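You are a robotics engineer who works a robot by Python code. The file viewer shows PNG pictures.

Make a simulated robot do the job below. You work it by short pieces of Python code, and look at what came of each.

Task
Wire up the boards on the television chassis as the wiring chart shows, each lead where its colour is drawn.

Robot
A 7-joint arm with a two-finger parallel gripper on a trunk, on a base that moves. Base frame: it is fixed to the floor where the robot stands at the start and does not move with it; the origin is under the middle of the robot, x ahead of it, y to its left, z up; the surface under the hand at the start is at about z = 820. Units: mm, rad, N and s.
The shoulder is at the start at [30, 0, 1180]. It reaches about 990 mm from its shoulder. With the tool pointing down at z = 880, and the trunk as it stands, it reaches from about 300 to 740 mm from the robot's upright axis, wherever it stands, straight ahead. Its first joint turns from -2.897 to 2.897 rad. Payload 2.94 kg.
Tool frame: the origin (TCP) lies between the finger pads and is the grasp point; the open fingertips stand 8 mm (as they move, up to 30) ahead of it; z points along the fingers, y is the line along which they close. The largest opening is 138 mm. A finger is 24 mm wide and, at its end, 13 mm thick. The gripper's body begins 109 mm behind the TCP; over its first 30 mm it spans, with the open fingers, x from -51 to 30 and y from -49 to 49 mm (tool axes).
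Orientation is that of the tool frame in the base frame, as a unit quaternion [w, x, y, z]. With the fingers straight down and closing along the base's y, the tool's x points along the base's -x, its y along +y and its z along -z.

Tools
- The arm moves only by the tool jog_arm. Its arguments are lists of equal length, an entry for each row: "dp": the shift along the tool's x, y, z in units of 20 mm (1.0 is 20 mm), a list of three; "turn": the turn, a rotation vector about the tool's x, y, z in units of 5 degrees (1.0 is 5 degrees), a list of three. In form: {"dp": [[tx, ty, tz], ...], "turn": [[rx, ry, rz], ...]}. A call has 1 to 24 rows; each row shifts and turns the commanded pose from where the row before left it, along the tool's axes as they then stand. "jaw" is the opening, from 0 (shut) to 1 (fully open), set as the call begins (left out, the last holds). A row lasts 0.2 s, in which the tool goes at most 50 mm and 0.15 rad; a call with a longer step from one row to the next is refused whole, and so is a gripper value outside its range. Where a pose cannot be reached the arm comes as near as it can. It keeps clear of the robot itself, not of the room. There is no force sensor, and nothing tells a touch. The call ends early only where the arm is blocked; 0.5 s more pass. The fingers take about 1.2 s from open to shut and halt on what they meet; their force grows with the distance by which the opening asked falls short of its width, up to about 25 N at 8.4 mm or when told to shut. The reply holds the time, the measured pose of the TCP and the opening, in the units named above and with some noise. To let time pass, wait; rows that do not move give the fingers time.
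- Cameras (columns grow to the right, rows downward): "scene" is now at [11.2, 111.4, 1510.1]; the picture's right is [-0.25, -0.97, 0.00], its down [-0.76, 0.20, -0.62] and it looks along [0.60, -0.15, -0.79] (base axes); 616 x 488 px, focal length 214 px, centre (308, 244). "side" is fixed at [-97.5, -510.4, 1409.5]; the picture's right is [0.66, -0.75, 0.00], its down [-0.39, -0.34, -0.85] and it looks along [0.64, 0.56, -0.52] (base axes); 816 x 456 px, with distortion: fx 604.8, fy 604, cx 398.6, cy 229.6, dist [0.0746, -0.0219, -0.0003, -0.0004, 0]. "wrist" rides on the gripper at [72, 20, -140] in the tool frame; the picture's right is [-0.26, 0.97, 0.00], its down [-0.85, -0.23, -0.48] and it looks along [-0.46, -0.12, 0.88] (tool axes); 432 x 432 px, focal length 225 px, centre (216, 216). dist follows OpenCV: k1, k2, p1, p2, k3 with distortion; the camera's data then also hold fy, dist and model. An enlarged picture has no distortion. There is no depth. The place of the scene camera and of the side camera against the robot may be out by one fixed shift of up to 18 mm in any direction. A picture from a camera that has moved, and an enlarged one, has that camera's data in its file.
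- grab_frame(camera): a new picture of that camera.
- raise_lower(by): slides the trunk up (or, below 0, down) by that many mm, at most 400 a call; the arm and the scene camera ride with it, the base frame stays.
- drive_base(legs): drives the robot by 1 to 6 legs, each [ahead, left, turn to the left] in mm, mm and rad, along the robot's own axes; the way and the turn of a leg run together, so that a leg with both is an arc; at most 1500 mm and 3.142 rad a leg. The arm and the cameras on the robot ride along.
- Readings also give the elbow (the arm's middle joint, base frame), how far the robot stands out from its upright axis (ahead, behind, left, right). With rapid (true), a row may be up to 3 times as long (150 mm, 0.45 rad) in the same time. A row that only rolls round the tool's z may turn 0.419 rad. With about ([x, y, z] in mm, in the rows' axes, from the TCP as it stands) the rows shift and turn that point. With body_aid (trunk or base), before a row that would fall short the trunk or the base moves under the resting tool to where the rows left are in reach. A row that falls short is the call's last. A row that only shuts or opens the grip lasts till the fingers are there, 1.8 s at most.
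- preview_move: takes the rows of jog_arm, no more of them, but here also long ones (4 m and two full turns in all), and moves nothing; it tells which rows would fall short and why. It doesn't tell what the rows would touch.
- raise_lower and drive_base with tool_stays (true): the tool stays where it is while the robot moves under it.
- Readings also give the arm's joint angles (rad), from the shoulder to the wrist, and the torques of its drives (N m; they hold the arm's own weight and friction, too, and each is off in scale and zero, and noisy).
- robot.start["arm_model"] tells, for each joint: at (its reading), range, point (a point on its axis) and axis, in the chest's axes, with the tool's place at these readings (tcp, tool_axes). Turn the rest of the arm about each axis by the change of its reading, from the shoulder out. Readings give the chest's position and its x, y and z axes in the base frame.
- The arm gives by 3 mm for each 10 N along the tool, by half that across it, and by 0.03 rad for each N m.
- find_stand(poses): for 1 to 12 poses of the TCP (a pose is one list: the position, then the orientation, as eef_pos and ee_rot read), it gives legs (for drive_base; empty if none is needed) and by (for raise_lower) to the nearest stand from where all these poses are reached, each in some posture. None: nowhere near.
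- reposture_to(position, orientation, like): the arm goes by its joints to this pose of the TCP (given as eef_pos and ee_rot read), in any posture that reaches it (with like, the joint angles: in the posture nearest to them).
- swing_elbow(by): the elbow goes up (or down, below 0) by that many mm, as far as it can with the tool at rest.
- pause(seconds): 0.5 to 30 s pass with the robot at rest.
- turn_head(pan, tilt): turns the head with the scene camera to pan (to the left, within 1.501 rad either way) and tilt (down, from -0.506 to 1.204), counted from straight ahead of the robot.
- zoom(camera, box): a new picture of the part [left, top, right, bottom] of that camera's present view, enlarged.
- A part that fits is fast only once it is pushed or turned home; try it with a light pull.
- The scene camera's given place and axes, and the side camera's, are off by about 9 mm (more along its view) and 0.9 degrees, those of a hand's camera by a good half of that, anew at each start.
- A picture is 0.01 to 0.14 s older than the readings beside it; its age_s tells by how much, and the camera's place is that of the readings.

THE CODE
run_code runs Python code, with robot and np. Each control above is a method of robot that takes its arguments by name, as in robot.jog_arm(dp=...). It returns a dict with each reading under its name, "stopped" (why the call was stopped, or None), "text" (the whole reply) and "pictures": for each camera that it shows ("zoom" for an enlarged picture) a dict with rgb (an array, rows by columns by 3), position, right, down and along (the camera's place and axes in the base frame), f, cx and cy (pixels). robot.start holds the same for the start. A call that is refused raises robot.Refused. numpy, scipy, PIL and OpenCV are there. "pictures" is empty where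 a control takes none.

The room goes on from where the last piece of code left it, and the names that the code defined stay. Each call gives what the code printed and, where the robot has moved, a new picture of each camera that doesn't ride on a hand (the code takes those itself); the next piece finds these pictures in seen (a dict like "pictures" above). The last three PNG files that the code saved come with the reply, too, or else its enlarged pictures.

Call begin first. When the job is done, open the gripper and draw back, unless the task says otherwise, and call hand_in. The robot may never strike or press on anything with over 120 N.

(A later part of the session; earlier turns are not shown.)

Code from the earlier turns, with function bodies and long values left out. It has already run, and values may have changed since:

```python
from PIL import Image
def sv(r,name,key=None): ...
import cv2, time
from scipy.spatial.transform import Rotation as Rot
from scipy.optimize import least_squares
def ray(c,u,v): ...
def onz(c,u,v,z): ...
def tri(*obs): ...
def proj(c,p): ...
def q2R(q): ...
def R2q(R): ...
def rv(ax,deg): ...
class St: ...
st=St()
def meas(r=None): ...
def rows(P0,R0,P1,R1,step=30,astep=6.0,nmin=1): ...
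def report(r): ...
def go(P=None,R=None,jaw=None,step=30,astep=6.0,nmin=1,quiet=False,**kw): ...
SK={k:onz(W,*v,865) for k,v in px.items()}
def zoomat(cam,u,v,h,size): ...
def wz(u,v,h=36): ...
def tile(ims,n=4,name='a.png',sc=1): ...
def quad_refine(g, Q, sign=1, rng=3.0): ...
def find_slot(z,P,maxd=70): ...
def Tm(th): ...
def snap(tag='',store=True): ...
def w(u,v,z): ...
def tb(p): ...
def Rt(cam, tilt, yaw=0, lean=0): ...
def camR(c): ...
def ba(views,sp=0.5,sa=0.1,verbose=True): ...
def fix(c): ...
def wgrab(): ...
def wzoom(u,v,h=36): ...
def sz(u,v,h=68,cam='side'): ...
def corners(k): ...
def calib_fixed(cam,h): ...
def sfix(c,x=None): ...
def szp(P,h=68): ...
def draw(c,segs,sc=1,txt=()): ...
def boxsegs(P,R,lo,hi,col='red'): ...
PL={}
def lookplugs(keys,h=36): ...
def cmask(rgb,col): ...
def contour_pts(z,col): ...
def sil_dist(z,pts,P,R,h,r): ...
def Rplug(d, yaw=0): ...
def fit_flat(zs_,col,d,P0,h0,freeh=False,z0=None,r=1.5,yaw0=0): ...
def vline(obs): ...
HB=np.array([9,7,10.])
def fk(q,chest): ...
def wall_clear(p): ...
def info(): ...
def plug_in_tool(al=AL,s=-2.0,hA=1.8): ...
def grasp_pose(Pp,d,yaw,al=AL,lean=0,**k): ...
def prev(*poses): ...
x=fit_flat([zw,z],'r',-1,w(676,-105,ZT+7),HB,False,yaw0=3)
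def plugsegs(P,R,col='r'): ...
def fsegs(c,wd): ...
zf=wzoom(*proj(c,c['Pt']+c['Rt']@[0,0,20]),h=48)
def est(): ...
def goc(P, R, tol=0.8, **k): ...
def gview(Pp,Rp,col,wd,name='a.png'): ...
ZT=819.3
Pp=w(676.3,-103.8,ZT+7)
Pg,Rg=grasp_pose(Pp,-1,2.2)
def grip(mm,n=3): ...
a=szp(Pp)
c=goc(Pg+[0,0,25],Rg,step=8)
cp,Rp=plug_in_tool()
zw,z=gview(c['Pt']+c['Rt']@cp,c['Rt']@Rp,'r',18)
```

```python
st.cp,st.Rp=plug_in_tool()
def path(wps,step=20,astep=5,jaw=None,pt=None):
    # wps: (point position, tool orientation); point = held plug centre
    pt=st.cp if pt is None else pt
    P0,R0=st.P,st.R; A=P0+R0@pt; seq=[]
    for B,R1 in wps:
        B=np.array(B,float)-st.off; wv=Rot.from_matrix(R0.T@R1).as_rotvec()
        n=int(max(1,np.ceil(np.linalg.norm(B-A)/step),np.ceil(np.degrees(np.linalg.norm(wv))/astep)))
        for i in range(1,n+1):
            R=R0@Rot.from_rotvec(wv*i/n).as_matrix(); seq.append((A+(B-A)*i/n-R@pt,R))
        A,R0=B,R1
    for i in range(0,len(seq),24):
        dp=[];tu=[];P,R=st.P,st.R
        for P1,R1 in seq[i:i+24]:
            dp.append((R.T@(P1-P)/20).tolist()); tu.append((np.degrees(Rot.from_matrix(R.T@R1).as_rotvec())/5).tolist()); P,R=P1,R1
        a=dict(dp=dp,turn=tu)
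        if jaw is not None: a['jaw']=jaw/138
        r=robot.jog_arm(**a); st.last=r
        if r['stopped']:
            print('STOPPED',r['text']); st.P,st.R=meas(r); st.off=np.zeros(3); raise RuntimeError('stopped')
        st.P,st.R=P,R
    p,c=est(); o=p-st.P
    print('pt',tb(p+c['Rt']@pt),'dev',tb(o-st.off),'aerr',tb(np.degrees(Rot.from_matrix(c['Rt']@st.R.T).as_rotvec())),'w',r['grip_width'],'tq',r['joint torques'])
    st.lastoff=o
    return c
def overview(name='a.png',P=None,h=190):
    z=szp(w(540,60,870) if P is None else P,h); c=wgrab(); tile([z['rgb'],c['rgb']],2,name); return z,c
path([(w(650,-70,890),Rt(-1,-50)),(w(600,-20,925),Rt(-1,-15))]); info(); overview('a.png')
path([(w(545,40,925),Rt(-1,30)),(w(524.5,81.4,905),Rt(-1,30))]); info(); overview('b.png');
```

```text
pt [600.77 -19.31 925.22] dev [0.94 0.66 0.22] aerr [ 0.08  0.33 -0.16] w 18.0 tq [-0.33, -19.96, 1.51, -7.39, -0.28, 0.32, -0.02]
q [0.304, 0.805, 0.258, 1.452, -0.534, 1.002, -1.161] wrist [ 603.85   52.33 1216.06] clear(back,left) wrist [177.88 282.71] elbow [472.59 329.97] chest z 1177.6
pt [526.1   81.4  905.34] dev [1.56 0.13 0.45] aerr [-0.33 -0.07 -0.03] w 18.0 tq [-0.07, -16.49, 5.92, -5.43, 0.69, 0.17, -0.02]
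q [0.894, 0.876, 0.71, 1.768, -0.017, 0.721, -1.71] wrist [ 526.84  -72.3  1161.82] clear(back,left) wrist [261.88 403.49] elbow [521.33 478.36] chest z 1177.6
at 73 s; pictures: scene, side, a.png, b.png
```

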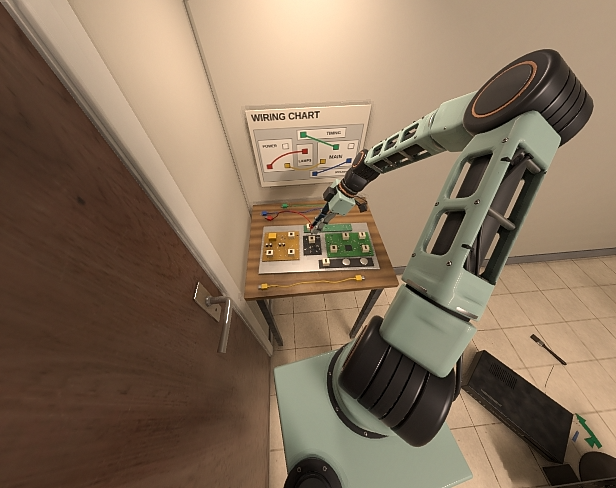

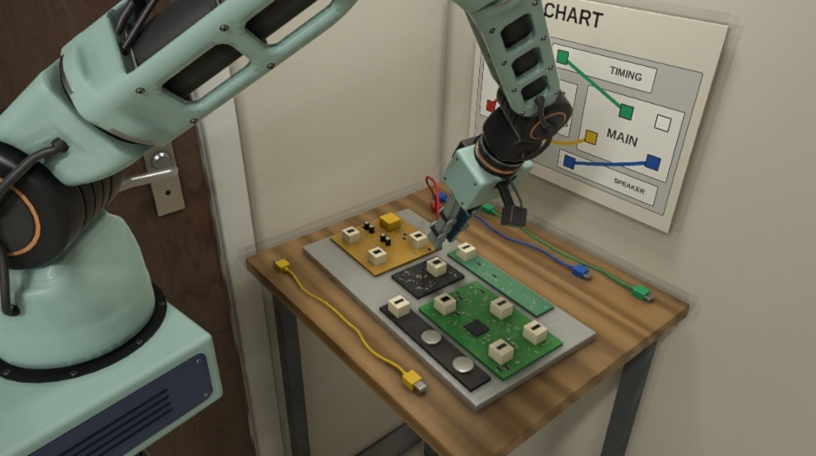

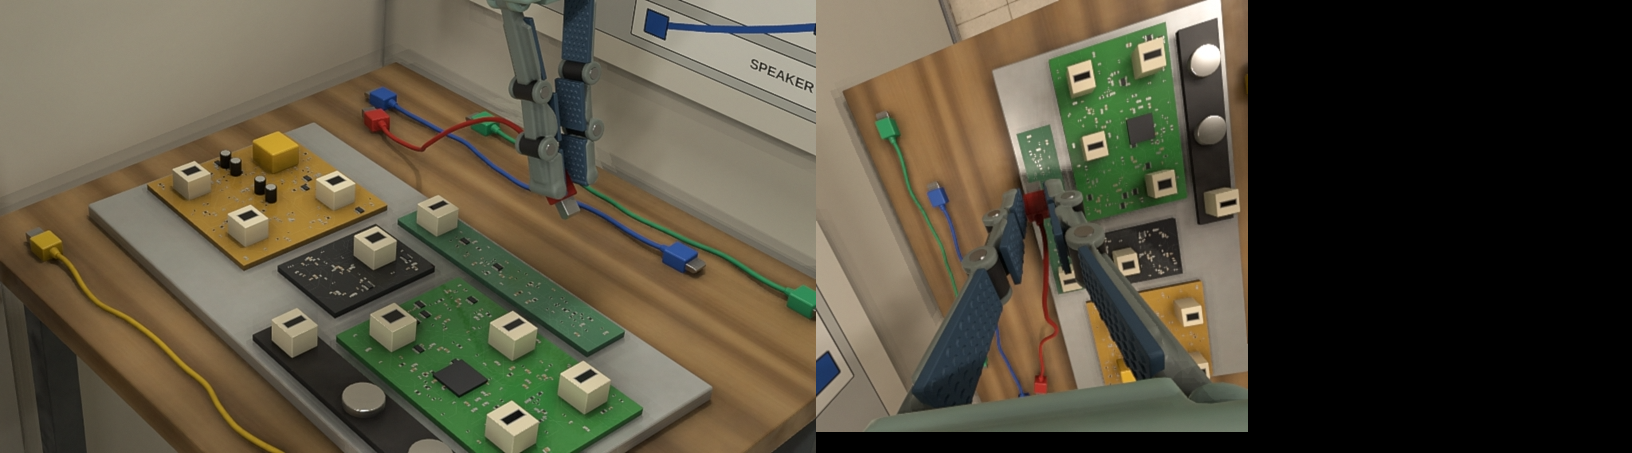

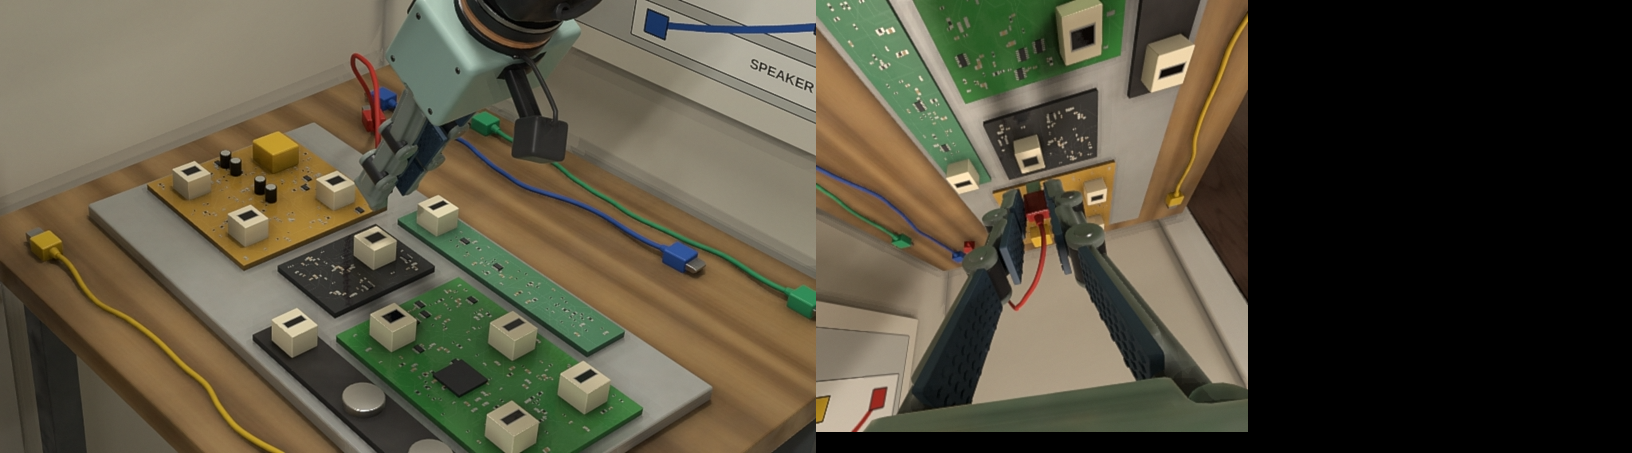

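```python
st.off=(st.off+st.lastoff)/2
def slot_from(c_z,k):
    # socket centre in the camera's believed frame, from the slot outline (orientation known)
    Q=find_slot(c_z,SK[k],maxd=60)
    if Q is None: return None
    X=corners(k); pr=proj(c_z,X); off=Q.mean(0)-pr.mean(0)
    idx=[int(np.argmin(np.linalg.norm(Q-(p+off),axis=1))) for p in pr]
    if len(set(idx))<4: return None
    s=least_squares(lambda d:np.r_[(proj(c_z,X+d)-Q[idx]).ravel()/0.4,d/1.0],np.zeros(3))
    return s.x,np.abs(s.fun[:8]).max()*0.4
def cam_offset(c,keys=None):
    # how far the seen sockets lie from their mapped places in this picture's frame
    Xs=[];Qs=[];Zs=[];used=[]
    for k in (keys or SK):
        if (SK[k]-c['position'])@c['along']<40: continue
        u,v=proj(c,SK[k])
        if not(10<u<422 and 10<v<422): continue
        z=wzoom(u,v); Q=find_slot(z,SK[k],maxd=30)
        if Q is None: continue
        X=corners(k); pr=proj(z,X); off=Q.mean(0)-pr.mean(0)
        idx=[int(np.argmin(np.linalg.norm(Q-(p+off),axis=1))) for p in pr]
        if len(set(idx))<4 or np.abs(Q[idx]-pr-off).max()>3.5: continue
        Xs.append(X);Qs.append(Q[idx]);Zs.append(z);used.append(k)
    if not used: print('no sockets'); return c,np.zeros(3)
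    def mod(z,x):
        z=dict(z); dR=Rot.from_rotvec(np.radians(x[3:])).as_matrix()
        z['position']=z['Pt']+x[:3]+dR@(z['position']-z['Pt']); z['Pt']=z['Pt']+x[:3]; z['Rt']=dR@z['Rt']
        for a in('right','down','along'): z[a]=dR@z[a]
        return z
    s=least_squares(lambda x:np.concatenate([(proj(mod(z,x),X)-Q).ravel()/0.6 for z,X,Q in zip(Zs,Xs,Qs)]+[x[:3]/0.8,x[3:]/0.15]),np.zeros(6),loss='soft_l1')
    print('sockets',used,'shift',tb(s.x[:3]),tb(s.x[3:]),'res',(np.abs(s.fun[:-6]).max()*0.6).round(1))
    st.mod=lambda z:mod(z,s.x)
    return mod(c,s.x),s.x
c=path([(SK['lamps']+[0,0,30],Rt(-1,30))],step=8)
c2,x=cam_offset(c)
Pp=c2['Pt']+c2['Rt']@st.cp; Rp=c2['Rt']@st.Rp; print(tb(Pp-SK['lamps']))
zw=st.mod(wzoom(*proj(c2,Pp+[0,0,-14]),h=36)); z=szp(Pp+[0,0,-14])
def socksegs(k,col='lime'):
    X=corners(k); return [(X[i],X[(i+1)%4],col) for i in range(4)]
sg=plugsegs(Pp,Rp,'r')+socksegs('lamps')
tile([draw(zw,[],2),draw(zw,sg,2)],2,'a.png')
tile([draw(z,[],2)[150:750,500:1130],draw(z,sg,2)[150:750,500:1130]],2,'b.png')
Sc=robot.grab_frame(camera='scene')['pictures']['scene']
zc=sz(*proj(Sc,Pp),h=51,cam='scene'); Image.fromarray(draw(zc,[],2)).save('c.png')
```

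```text
pt [525.06  81.2  886.86] dev [ 0.5  -0.07  0.6 ] aerr [-0.38 -0.03  0.01] w 18.0 tq [-0.36, -17.64, 5.56, -4.69, 0.62, 0.14, 0.04]
sockets ['spk', 'mainLL', 'powR'] shift [-0.02 -0.32 -0.46] [0.26 0.05 0.02] res 2.6
[-0.14  0.15 30.15]
at 74 s; pictures: scene, side, a.png, b.png, c.png
```

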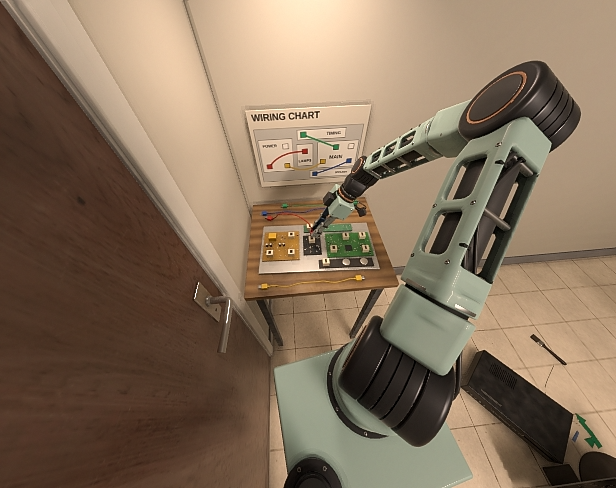

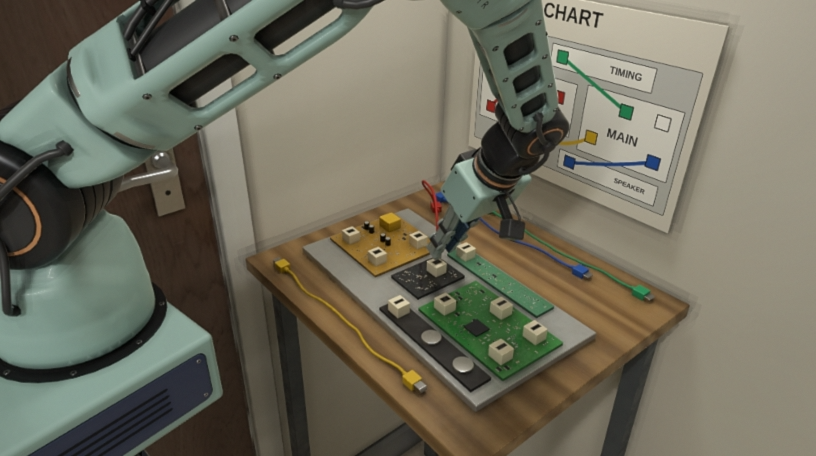

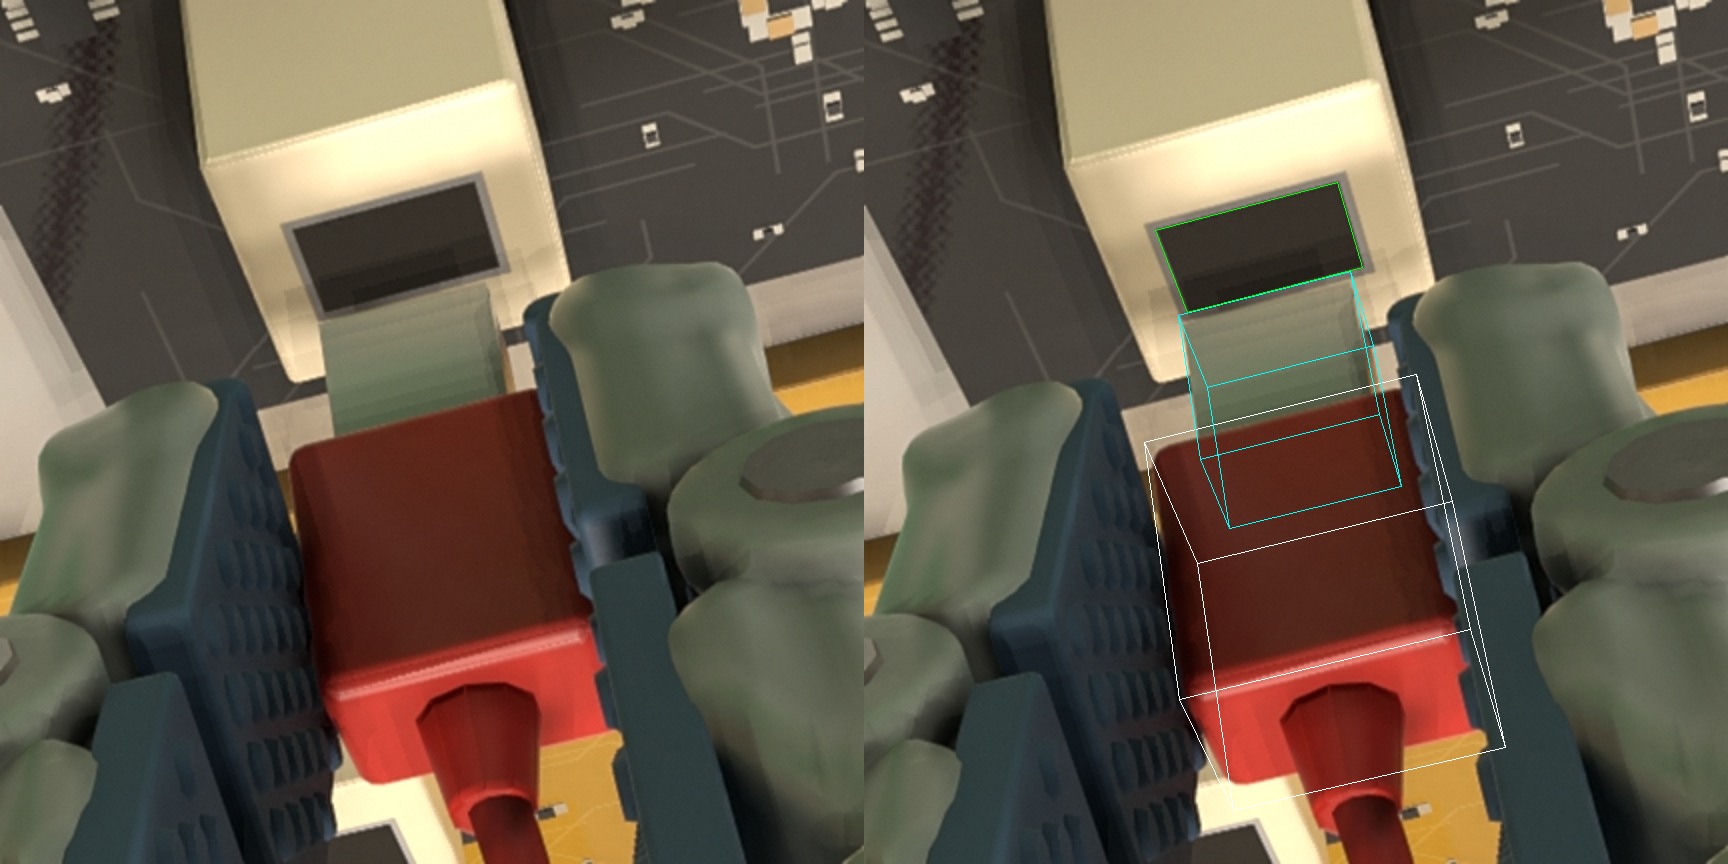

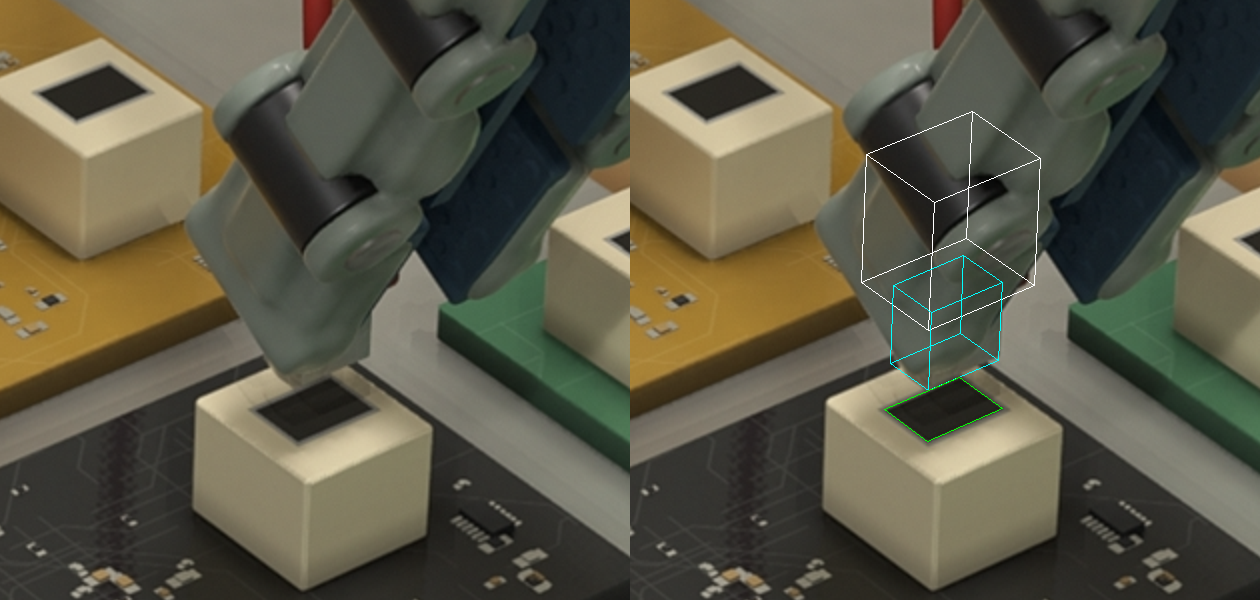

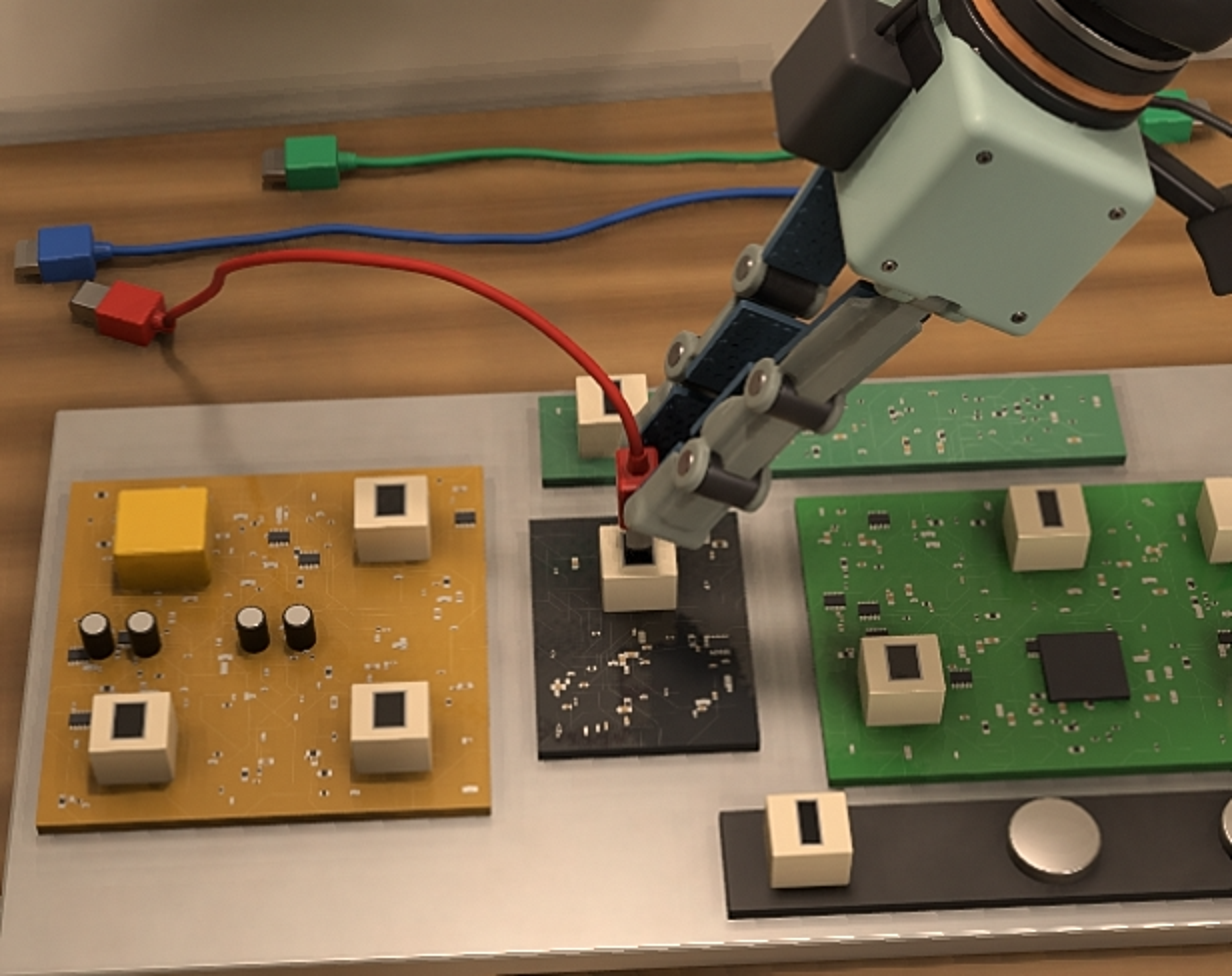

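```python
def jac(r):
    P,R,J,Ax=fk(r['joint angles'],np.array(r['chest position'])); p=P+R@st.cp
    return np.array([np.cross(Ax[i],(p-J[i])/1000) for i in range(7)])
def force(r,r0):
    d=np.array(r['joint torques'])-np.array(r0['joint torques']); wt=np.array([.5,.4,.7,1,2,2,2])
    return -np.linalg.lstsq(jac(r)*wt[:,None],d*wt,rcond=None)[0]
def down_to(k,hs,R,dxy=np.zeros(3),r0=None,step=2):
    for h in hs:
        print('h',h,end=' '); c=path([(SK[k]+dxy+[0,0,h],R)],step=step)
        if r0 is None: r0=st.last
        print('     above socket',tb((c['Pt']+meas()[0])/2+c['Rt']@st.cp-SK[k]),'F',tb(force(st.last,r0)))
    return r0,c
def iview(k,name='a.png'):
    c=wgrab(); zw=wzoom(*proj(c,SK[k]+[0,0,6])); z=szp(SK[k]+[0,0,8])
    Sc=robot.grab_frame(camera='scene')['pictures']['scene']; zc=sz(*proj(Sc,SK[k]+[0,0,18]),h=51,cam='scene')
    a=cv2.resize(z['rgb'][82:370,264:552],(432,432),interpolation=cv2.INTER_CUBIC); b=cv2.resize(zc['rgb'][172:316,236:380],(432,432),interpolation=cv2.INTER_CUBIC)
    tile([zw['rgb'],a,b],3,name,sc=1.3)
r0,c=down_to('lamps',[26,23,20],Rt(-1,30)); iview('lamps','a.png')
r0,c=down_to('lamps',[17,14],Rt(-1,30),r0=r0); iview('lamps','b.png')
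```

```text
h 26 pt [525.11  82.13 882.65] dev [0.6  0.81 0.34] aerr [-0.25  0.03  0.09] w 18.0 tq [-0.15, -17.15, 5.71, -4.89, 0.63, 0.14, 0.0]
     above socket [ 0.56  0.72 26.26] F [0. 0. 0.]
h 23 pt [525.81  81.3  878.48] dev [ 1.26 -0.02 -0.82] aerr [-0.27 -0.02  0.02] w 18.0 tq [-0.2, -16.94, 5.74, -4.88, 0.61, 0.14, 0.0]
     above socket [ 1.26 -0.12 22.09] F [-0.03 -0.1   0.23]
h 20 pt [525.77  81.42 877.97] dev [1.19 0.09 1.66] aerr [-0.24 -0.02 -0.07] w 18.0 tq [-0.26, -16.22, 5.27, -4.34, 0.45, 0.07, -0.02]
     above socket [ 1.22  0.   21.58] F [-0.04 -0.5   2.61]
h 17 pt [525.26  80.86 875.58] dev [ 0.72 -0.53  2.21] aerr [-0.07 -0.08  0.11] w 18.0 tq [0.34, -15.34, 4.93, -4.19, 0.3, 0.15, -0.04]
     above socket [ 0.71 -0.55 19.19] F [ 0.3  -0.05  3.37]
h 14 pt [525.17  81.92 872.76] dev [0.57 0.54 2.4 ] aerr [-0.09 -0.13 -0.02] w 18.0 tq [0.34, -14.79, 4.3, -4.01, 0.13, 0.11, -0.03]
     above socket [ 0.62  0.51 16.37] F [0.28 0.12 5.01]
at 78 s; pictures: scene, side, a.png, b.png
```

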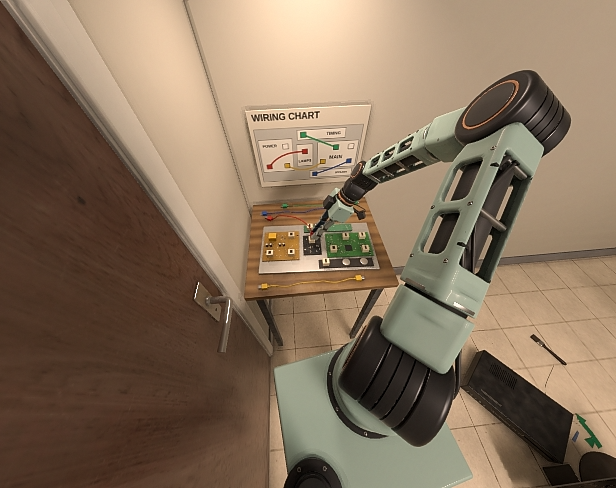

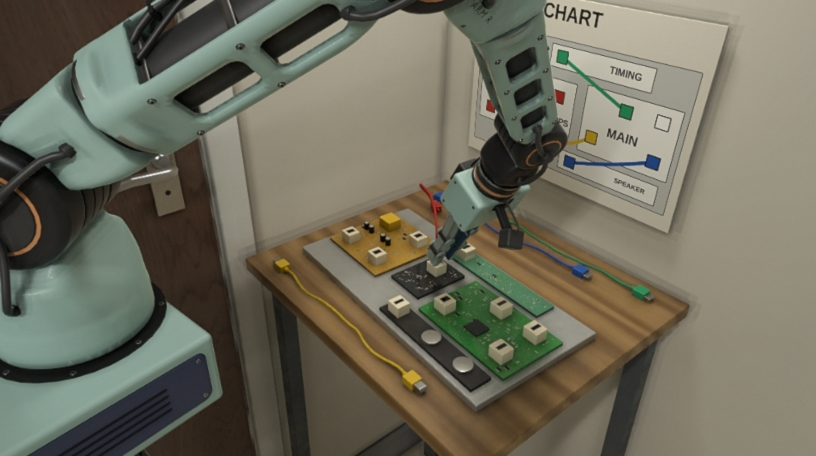

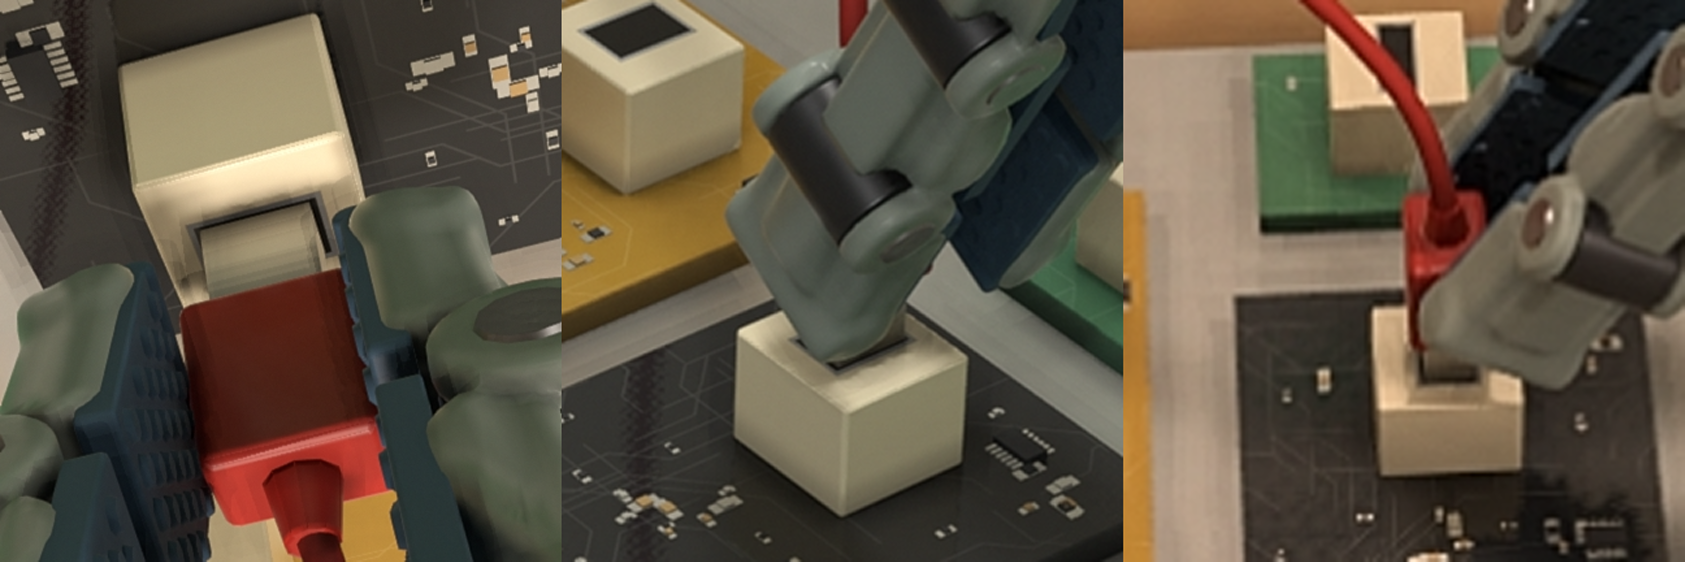

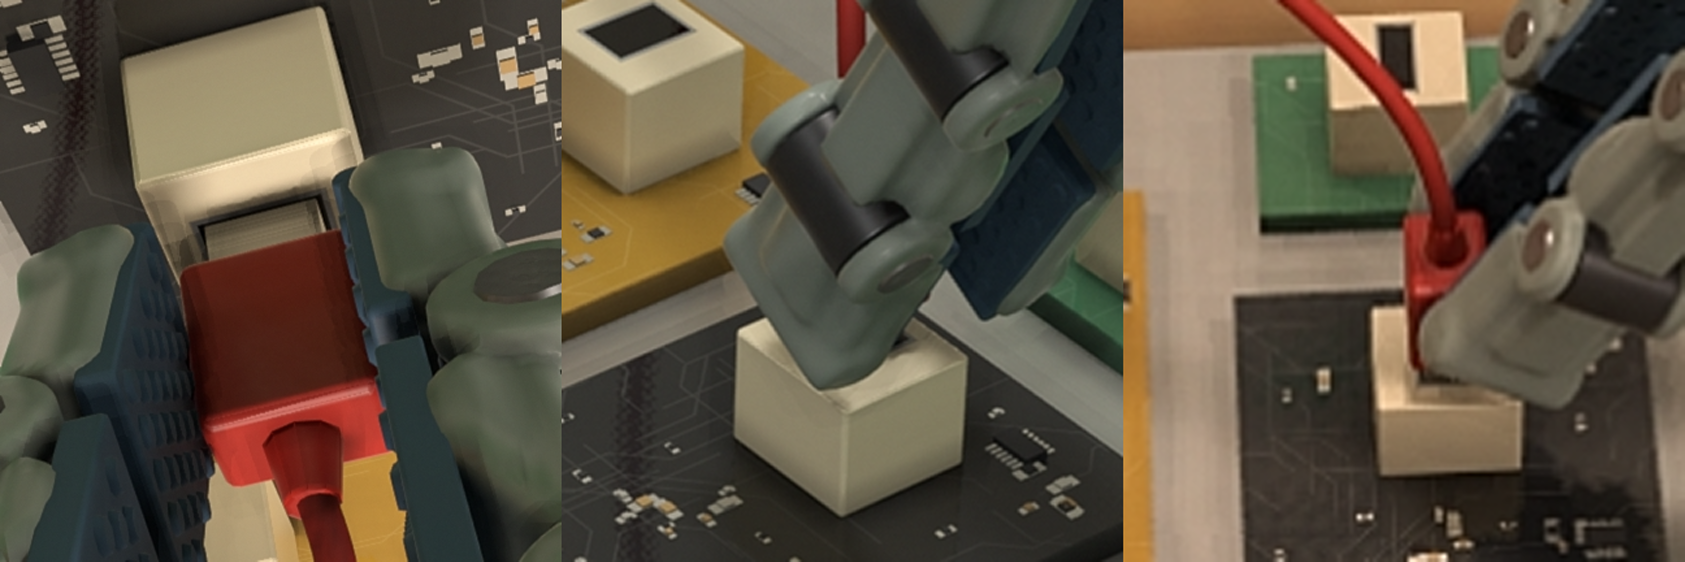

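```python
r0,c=down_to('lamps',[11,9,7],Rt(-1,30),r0=r0); iview('lamps','a.png')
r0,c=down_to('lamps',[5,3],Rt(-1,30),r0=r0); iview('lamps','b.png')
```

```text
h 11 pt [524.4   81.12 870.75] dev [-0.19 -0.29  3.37] aerr [-0.03 -0.1  -0.01] w 18.0 tq [-1.41, -13.74, 3.53, -3.28, -0.03, -0.1, 0.05]
     above socket [-0.15 -0.3  14.36] F [-0.33 -1.66  9.72]
h 9 pt [525.57  80.94 870.68] dev [ 0.94 -0.57  5.21] aerr [ 0.24 -0.27  0.05] w 18.0 tq [0.0, -13.2, 2.99, -3.35, -0.25, -0.12, -0.02]
     above socket [ 1.02 -0.48 14.29] F [-0.12 -0.37 10.07]
h 7 pt [524.89  80.84 867.38] dev [ 0.32 -0.63  3.93] aerr [ 0.15 -0.13  0.06] w 18.0 tq [-0.54, -14.07, 3.09, -3.7, -0.27, -0.12, 0.02]
     above socket [ 0.34 -0.58 10.99] F [-0.22 -0.1   9.12]
h 5 pt [524.32  80.63 867.57] dev [-0.26 -0.81  6.15] aerr [ 0.08 -0.14  0.06] w 18.0 tq [-0.86, -12.61, 3.56, -3.14, -0.15, -0.37, -0.03]
     above socket [-0.23 -0.79 11.18] F [-1.   -2.21 11.9 ]
h 3 pt [524.74  80.53 866.84] dev [ 0.14 -1.01  7.34] aerr [ 0.32 -0.23  0.11] w 18.0 tq [-0.22, -11.23, 1.64, -2.56, -0.66, -0.56, 0.02]
     above socket [ 0.19 -0.89 10.45] F [-1.03 -1.4  16.58]
at 80 s; pictures: scene, side, a.png, b.png
```

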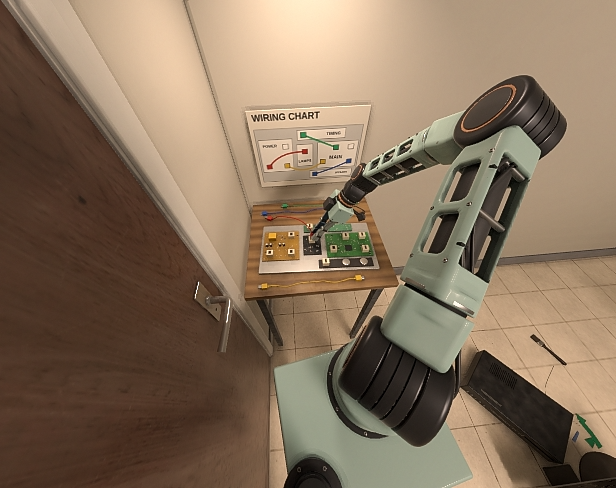

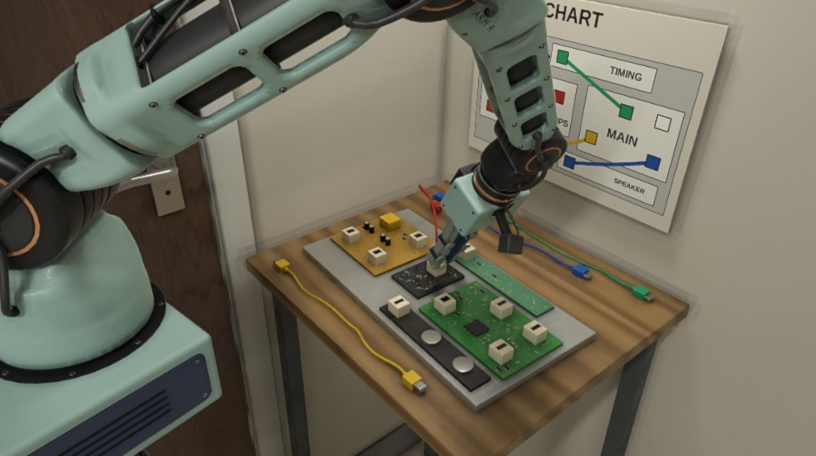

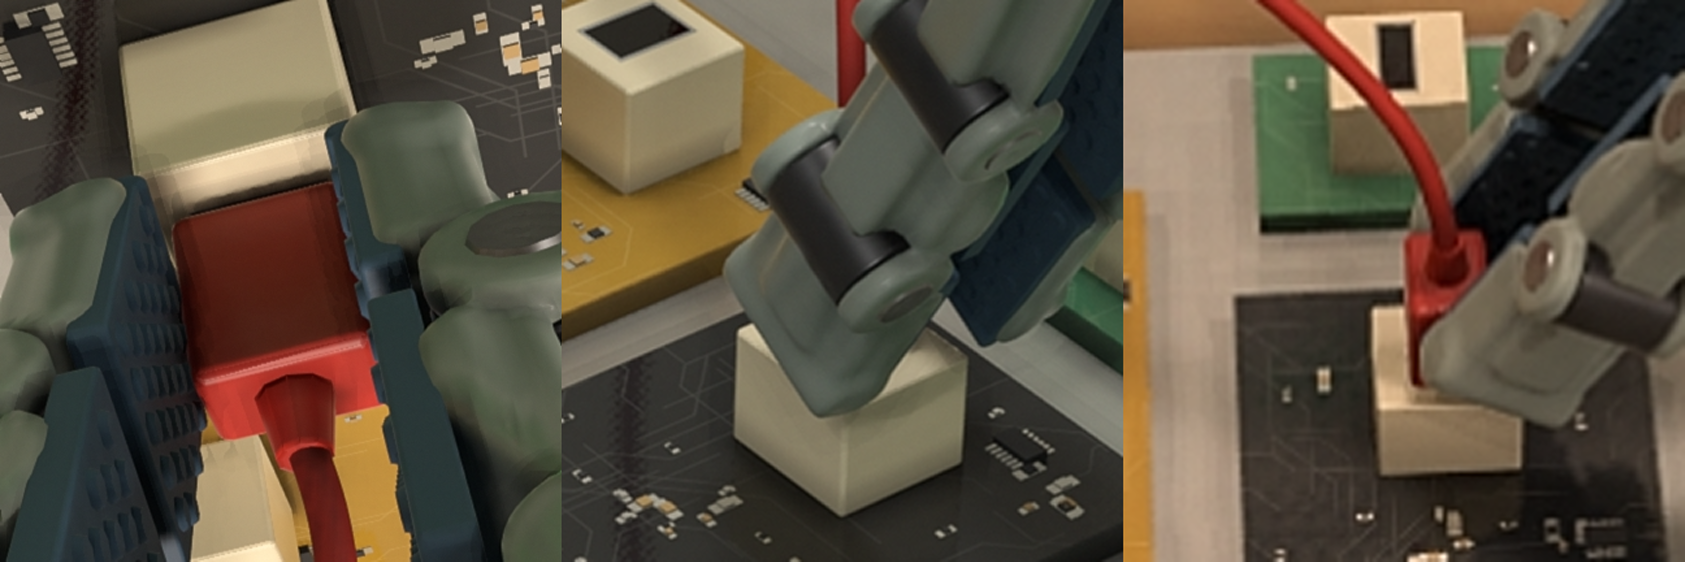

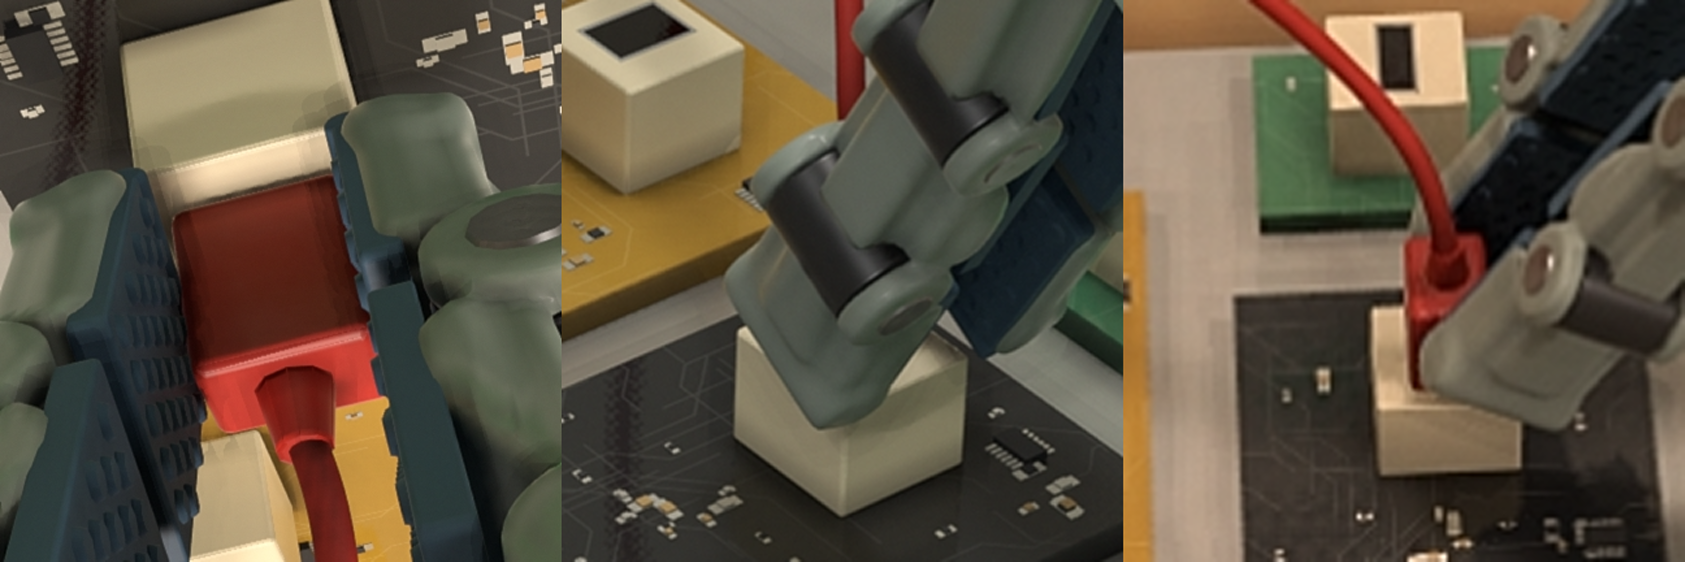

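```python
r0,c=down_to('lamps',[1.5,8,11,12.5,10.5],Rt(-1,30),r0=r0)
grip(30,4); iview('lamps','a.png')
def back(d=60,jaw=None):
    P=st.P+st.off+st.R@st.cp; return path([(P-st.R[:,2]*d,st.R)],step=12,jaw=jaw)
back(30); iview('lamps','b.png')
back(70); overview('c.png');
```

```text
h 1.5 pt [524.75  80.52 866.85] dev [ 0.13 -1.02  8.85] aerr [ 0.32 -0.26  0.09] w 18.0 tq [-0.95, -9.95, 1.26, -2.25, -0.74, -0.75, -0.01]
     above socket [ 0.2  -0.9  10.46] F [-1.68 -2.6  19.74]
h 8 pt [524.88  80.88 866.77] dev [ 0.27 -0.53  2.39] aerr [-0.02 -0.19  0.05] w 18.0 tq [0.44, -16.52, 4.64, -3.92, 0.27, 0.0, -0.01]
     above socket [ 0.33 -0.54 10.38] F [0.21 0.13 3.69]
h 11 pt [524.91  81.12 866.71] dev [ 0.28 -0.26 -0.65] aerr [-0.09 -0.15 -0.05] w 18.0 tq [-0.22, -18.82, 6.18, -4.84, 0.66, 0.39, 0.09]
     above socket [ 0.36 -0.29 10.32] F [ 0.86  0.64 -2.68]
h 12.5 pt [524.66  80.99 867.23] dev [ 0.06 -0.32 -1.57] aerr [-0.27 -0.05 -0.07] w 18.0 tq [-0.2, -19.69, 7.03, -5.22, 0.94, 0.44, 0.06]
     above socket [ 0.11 -0.42 10.85] F [ 0.84  0.51 -5.32]
h 10.5 pt [524.66  81.04 867.27] dev [ 0.09 -0.23  0.51] aerr [-0.37 -0.02 -0.06] w 18.0 tq [-0.88, -18.11, 7.13, -5.41, 1.01, 0.26, 0.0]
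     above socket [ 0.11 -0.37 10.88] F [-0.1  -0.77 -3.37]
width 29.9 None
pt [524.76  66.76 892.33] dev [ 0.18  0.31 -0.57] aerr [ 0.09 -0.11  0.02] w 29.9 tq [0.23, -16.42, 5.86, -4.98, 0.66, 0.33, -0.04]
pt [526.11  32.36 954.85] dev [1.52 0.89 1.31] aerr [ 0.13 -0.15  0.06] w 29.9 tq [0.05, -15.97, 5.3, -5.78, 0.7, 0.31, -0.01]
at 87 s; pictures: scene, side, a.png, b.png, c.png
```

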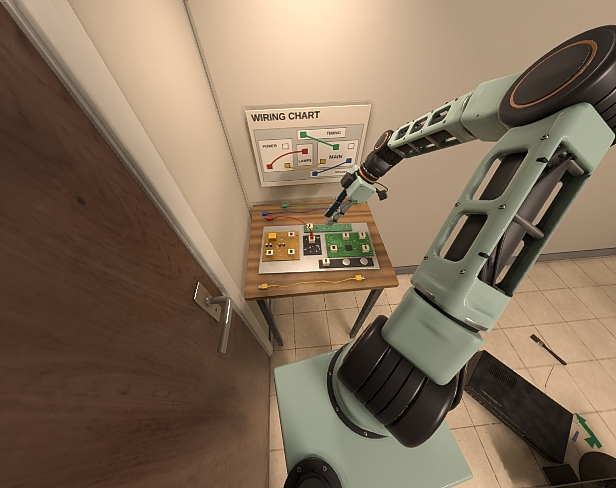

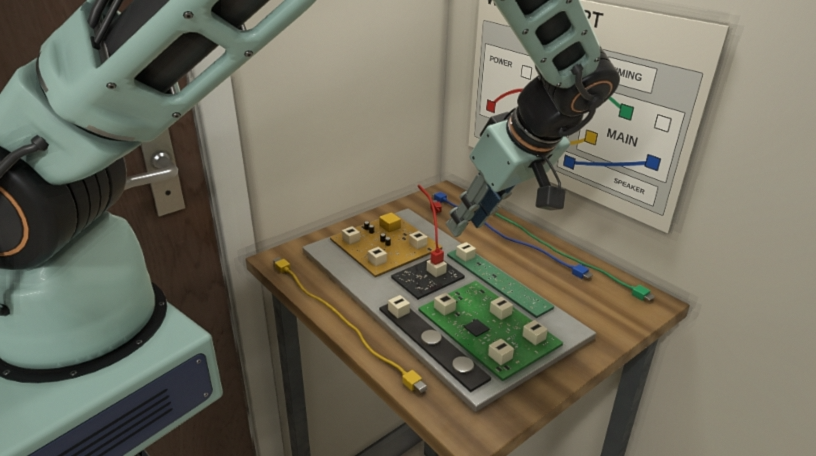

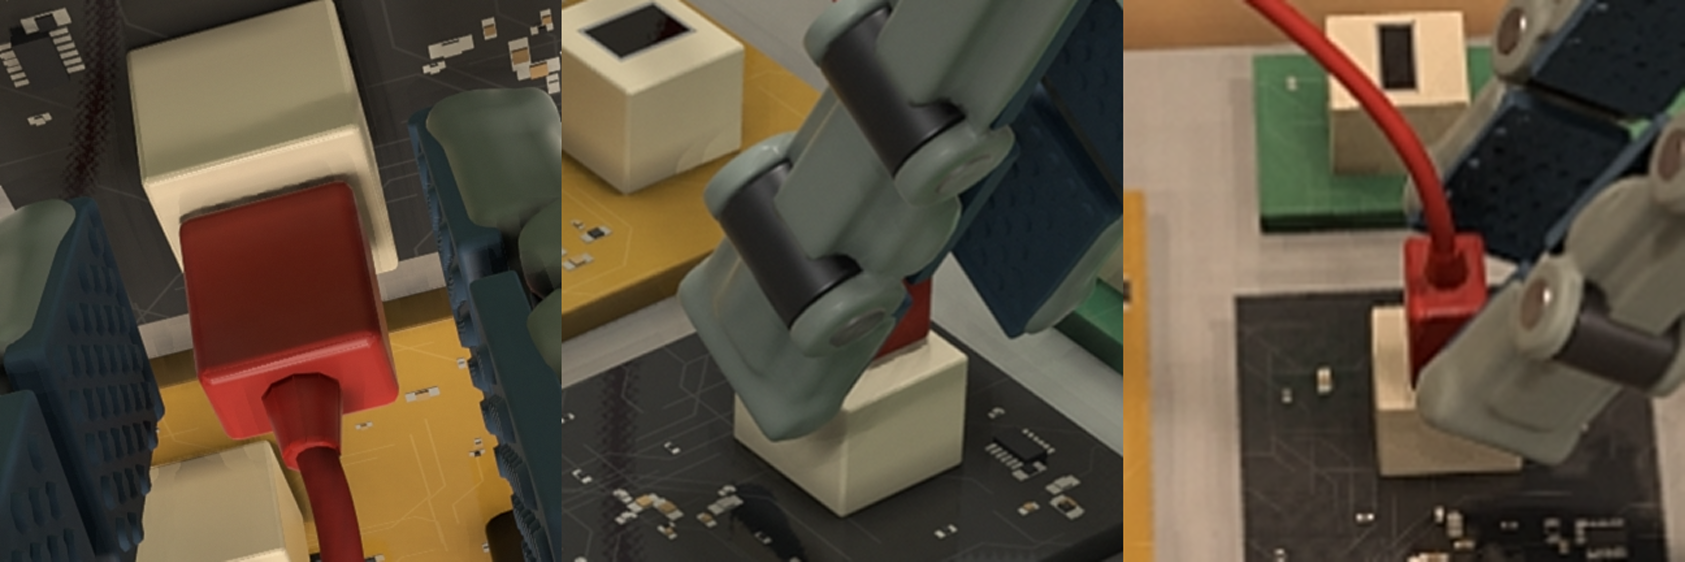

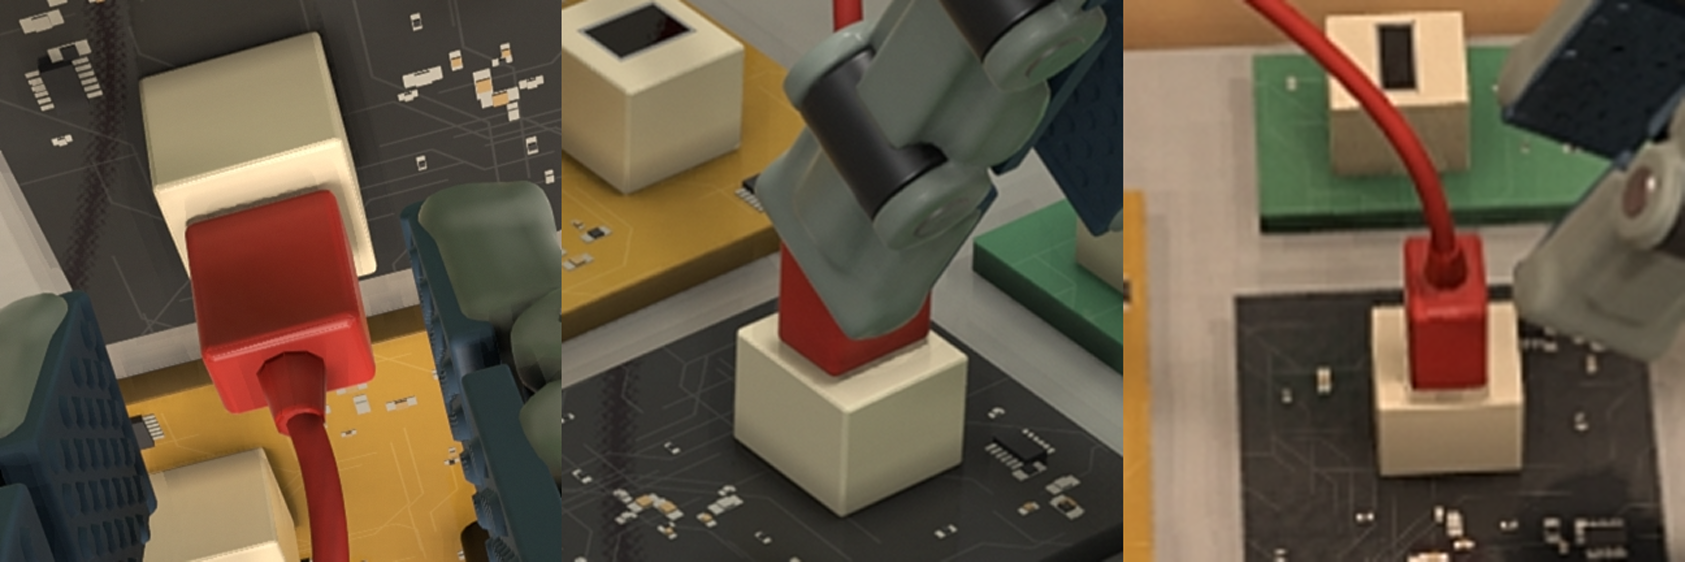

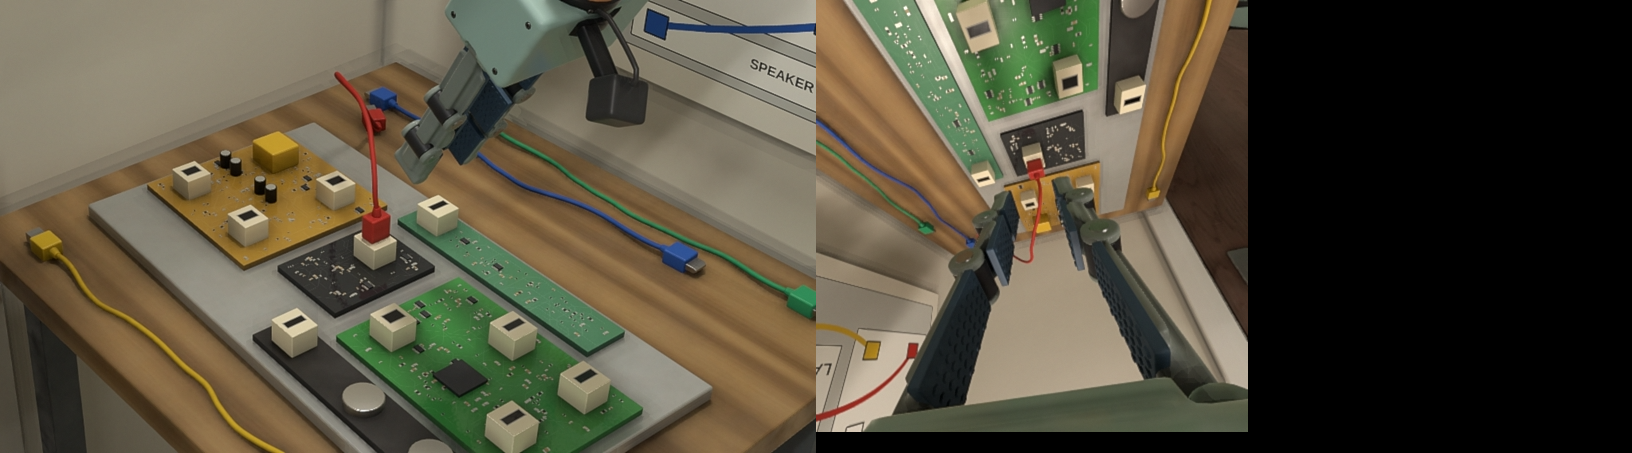

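```python
go(w(540,20,1040),Rt(-1,10))
go(w(540,60,1040),Rt(-1,0,-90))
go(w(600,130,1020),Rt(1,15,0)); info()
c=wgrab(); p0=w(675,240,ZT+7)
zw=wzoom(*proj(c,p0)); z=szp(p0)
Sc=robot.grab_frame(camera='scene')['pictures']['scene']; zc=sz(*proj(Sc,w(600,180,860)),h=51,cam='scene')
tile([c['rgb'],zw['rgb']],2,'a.png',sc=1.8); tile([z['rgb'],zc['rgb']],2,'b.png')
```

```text
t 88.0 p [ 532.2  -96.5 1039.6] err [ 0.32 -1.11 -0.4 ] aerr [-0.04  0.1  -0.01] w 29.9 stop None
t 91.7 p [ 541.6  -57.  1040.5] err [ 1.2  -0.69  0.5 ] aerr [0.13 0.1  0.  ] w 29.9 stop None
t 95.4 p [ 614.7   -0.3 1021.1] err [0.78 0.39 1.1 ] aerr [-0.1   0.17 -0.14] w 29.9 stop None
q [0.106, 0.698, -0.023, 1.415, 0.323, 1.028, 1.497] wrist [ 602.39   60.5  1283.9 ] clear(back,left) wrist [178.88 274.46] elbow [496.75 285.22] chest z 1181.4
at 95 s; pictures: scene, side, a.png, b.png
```

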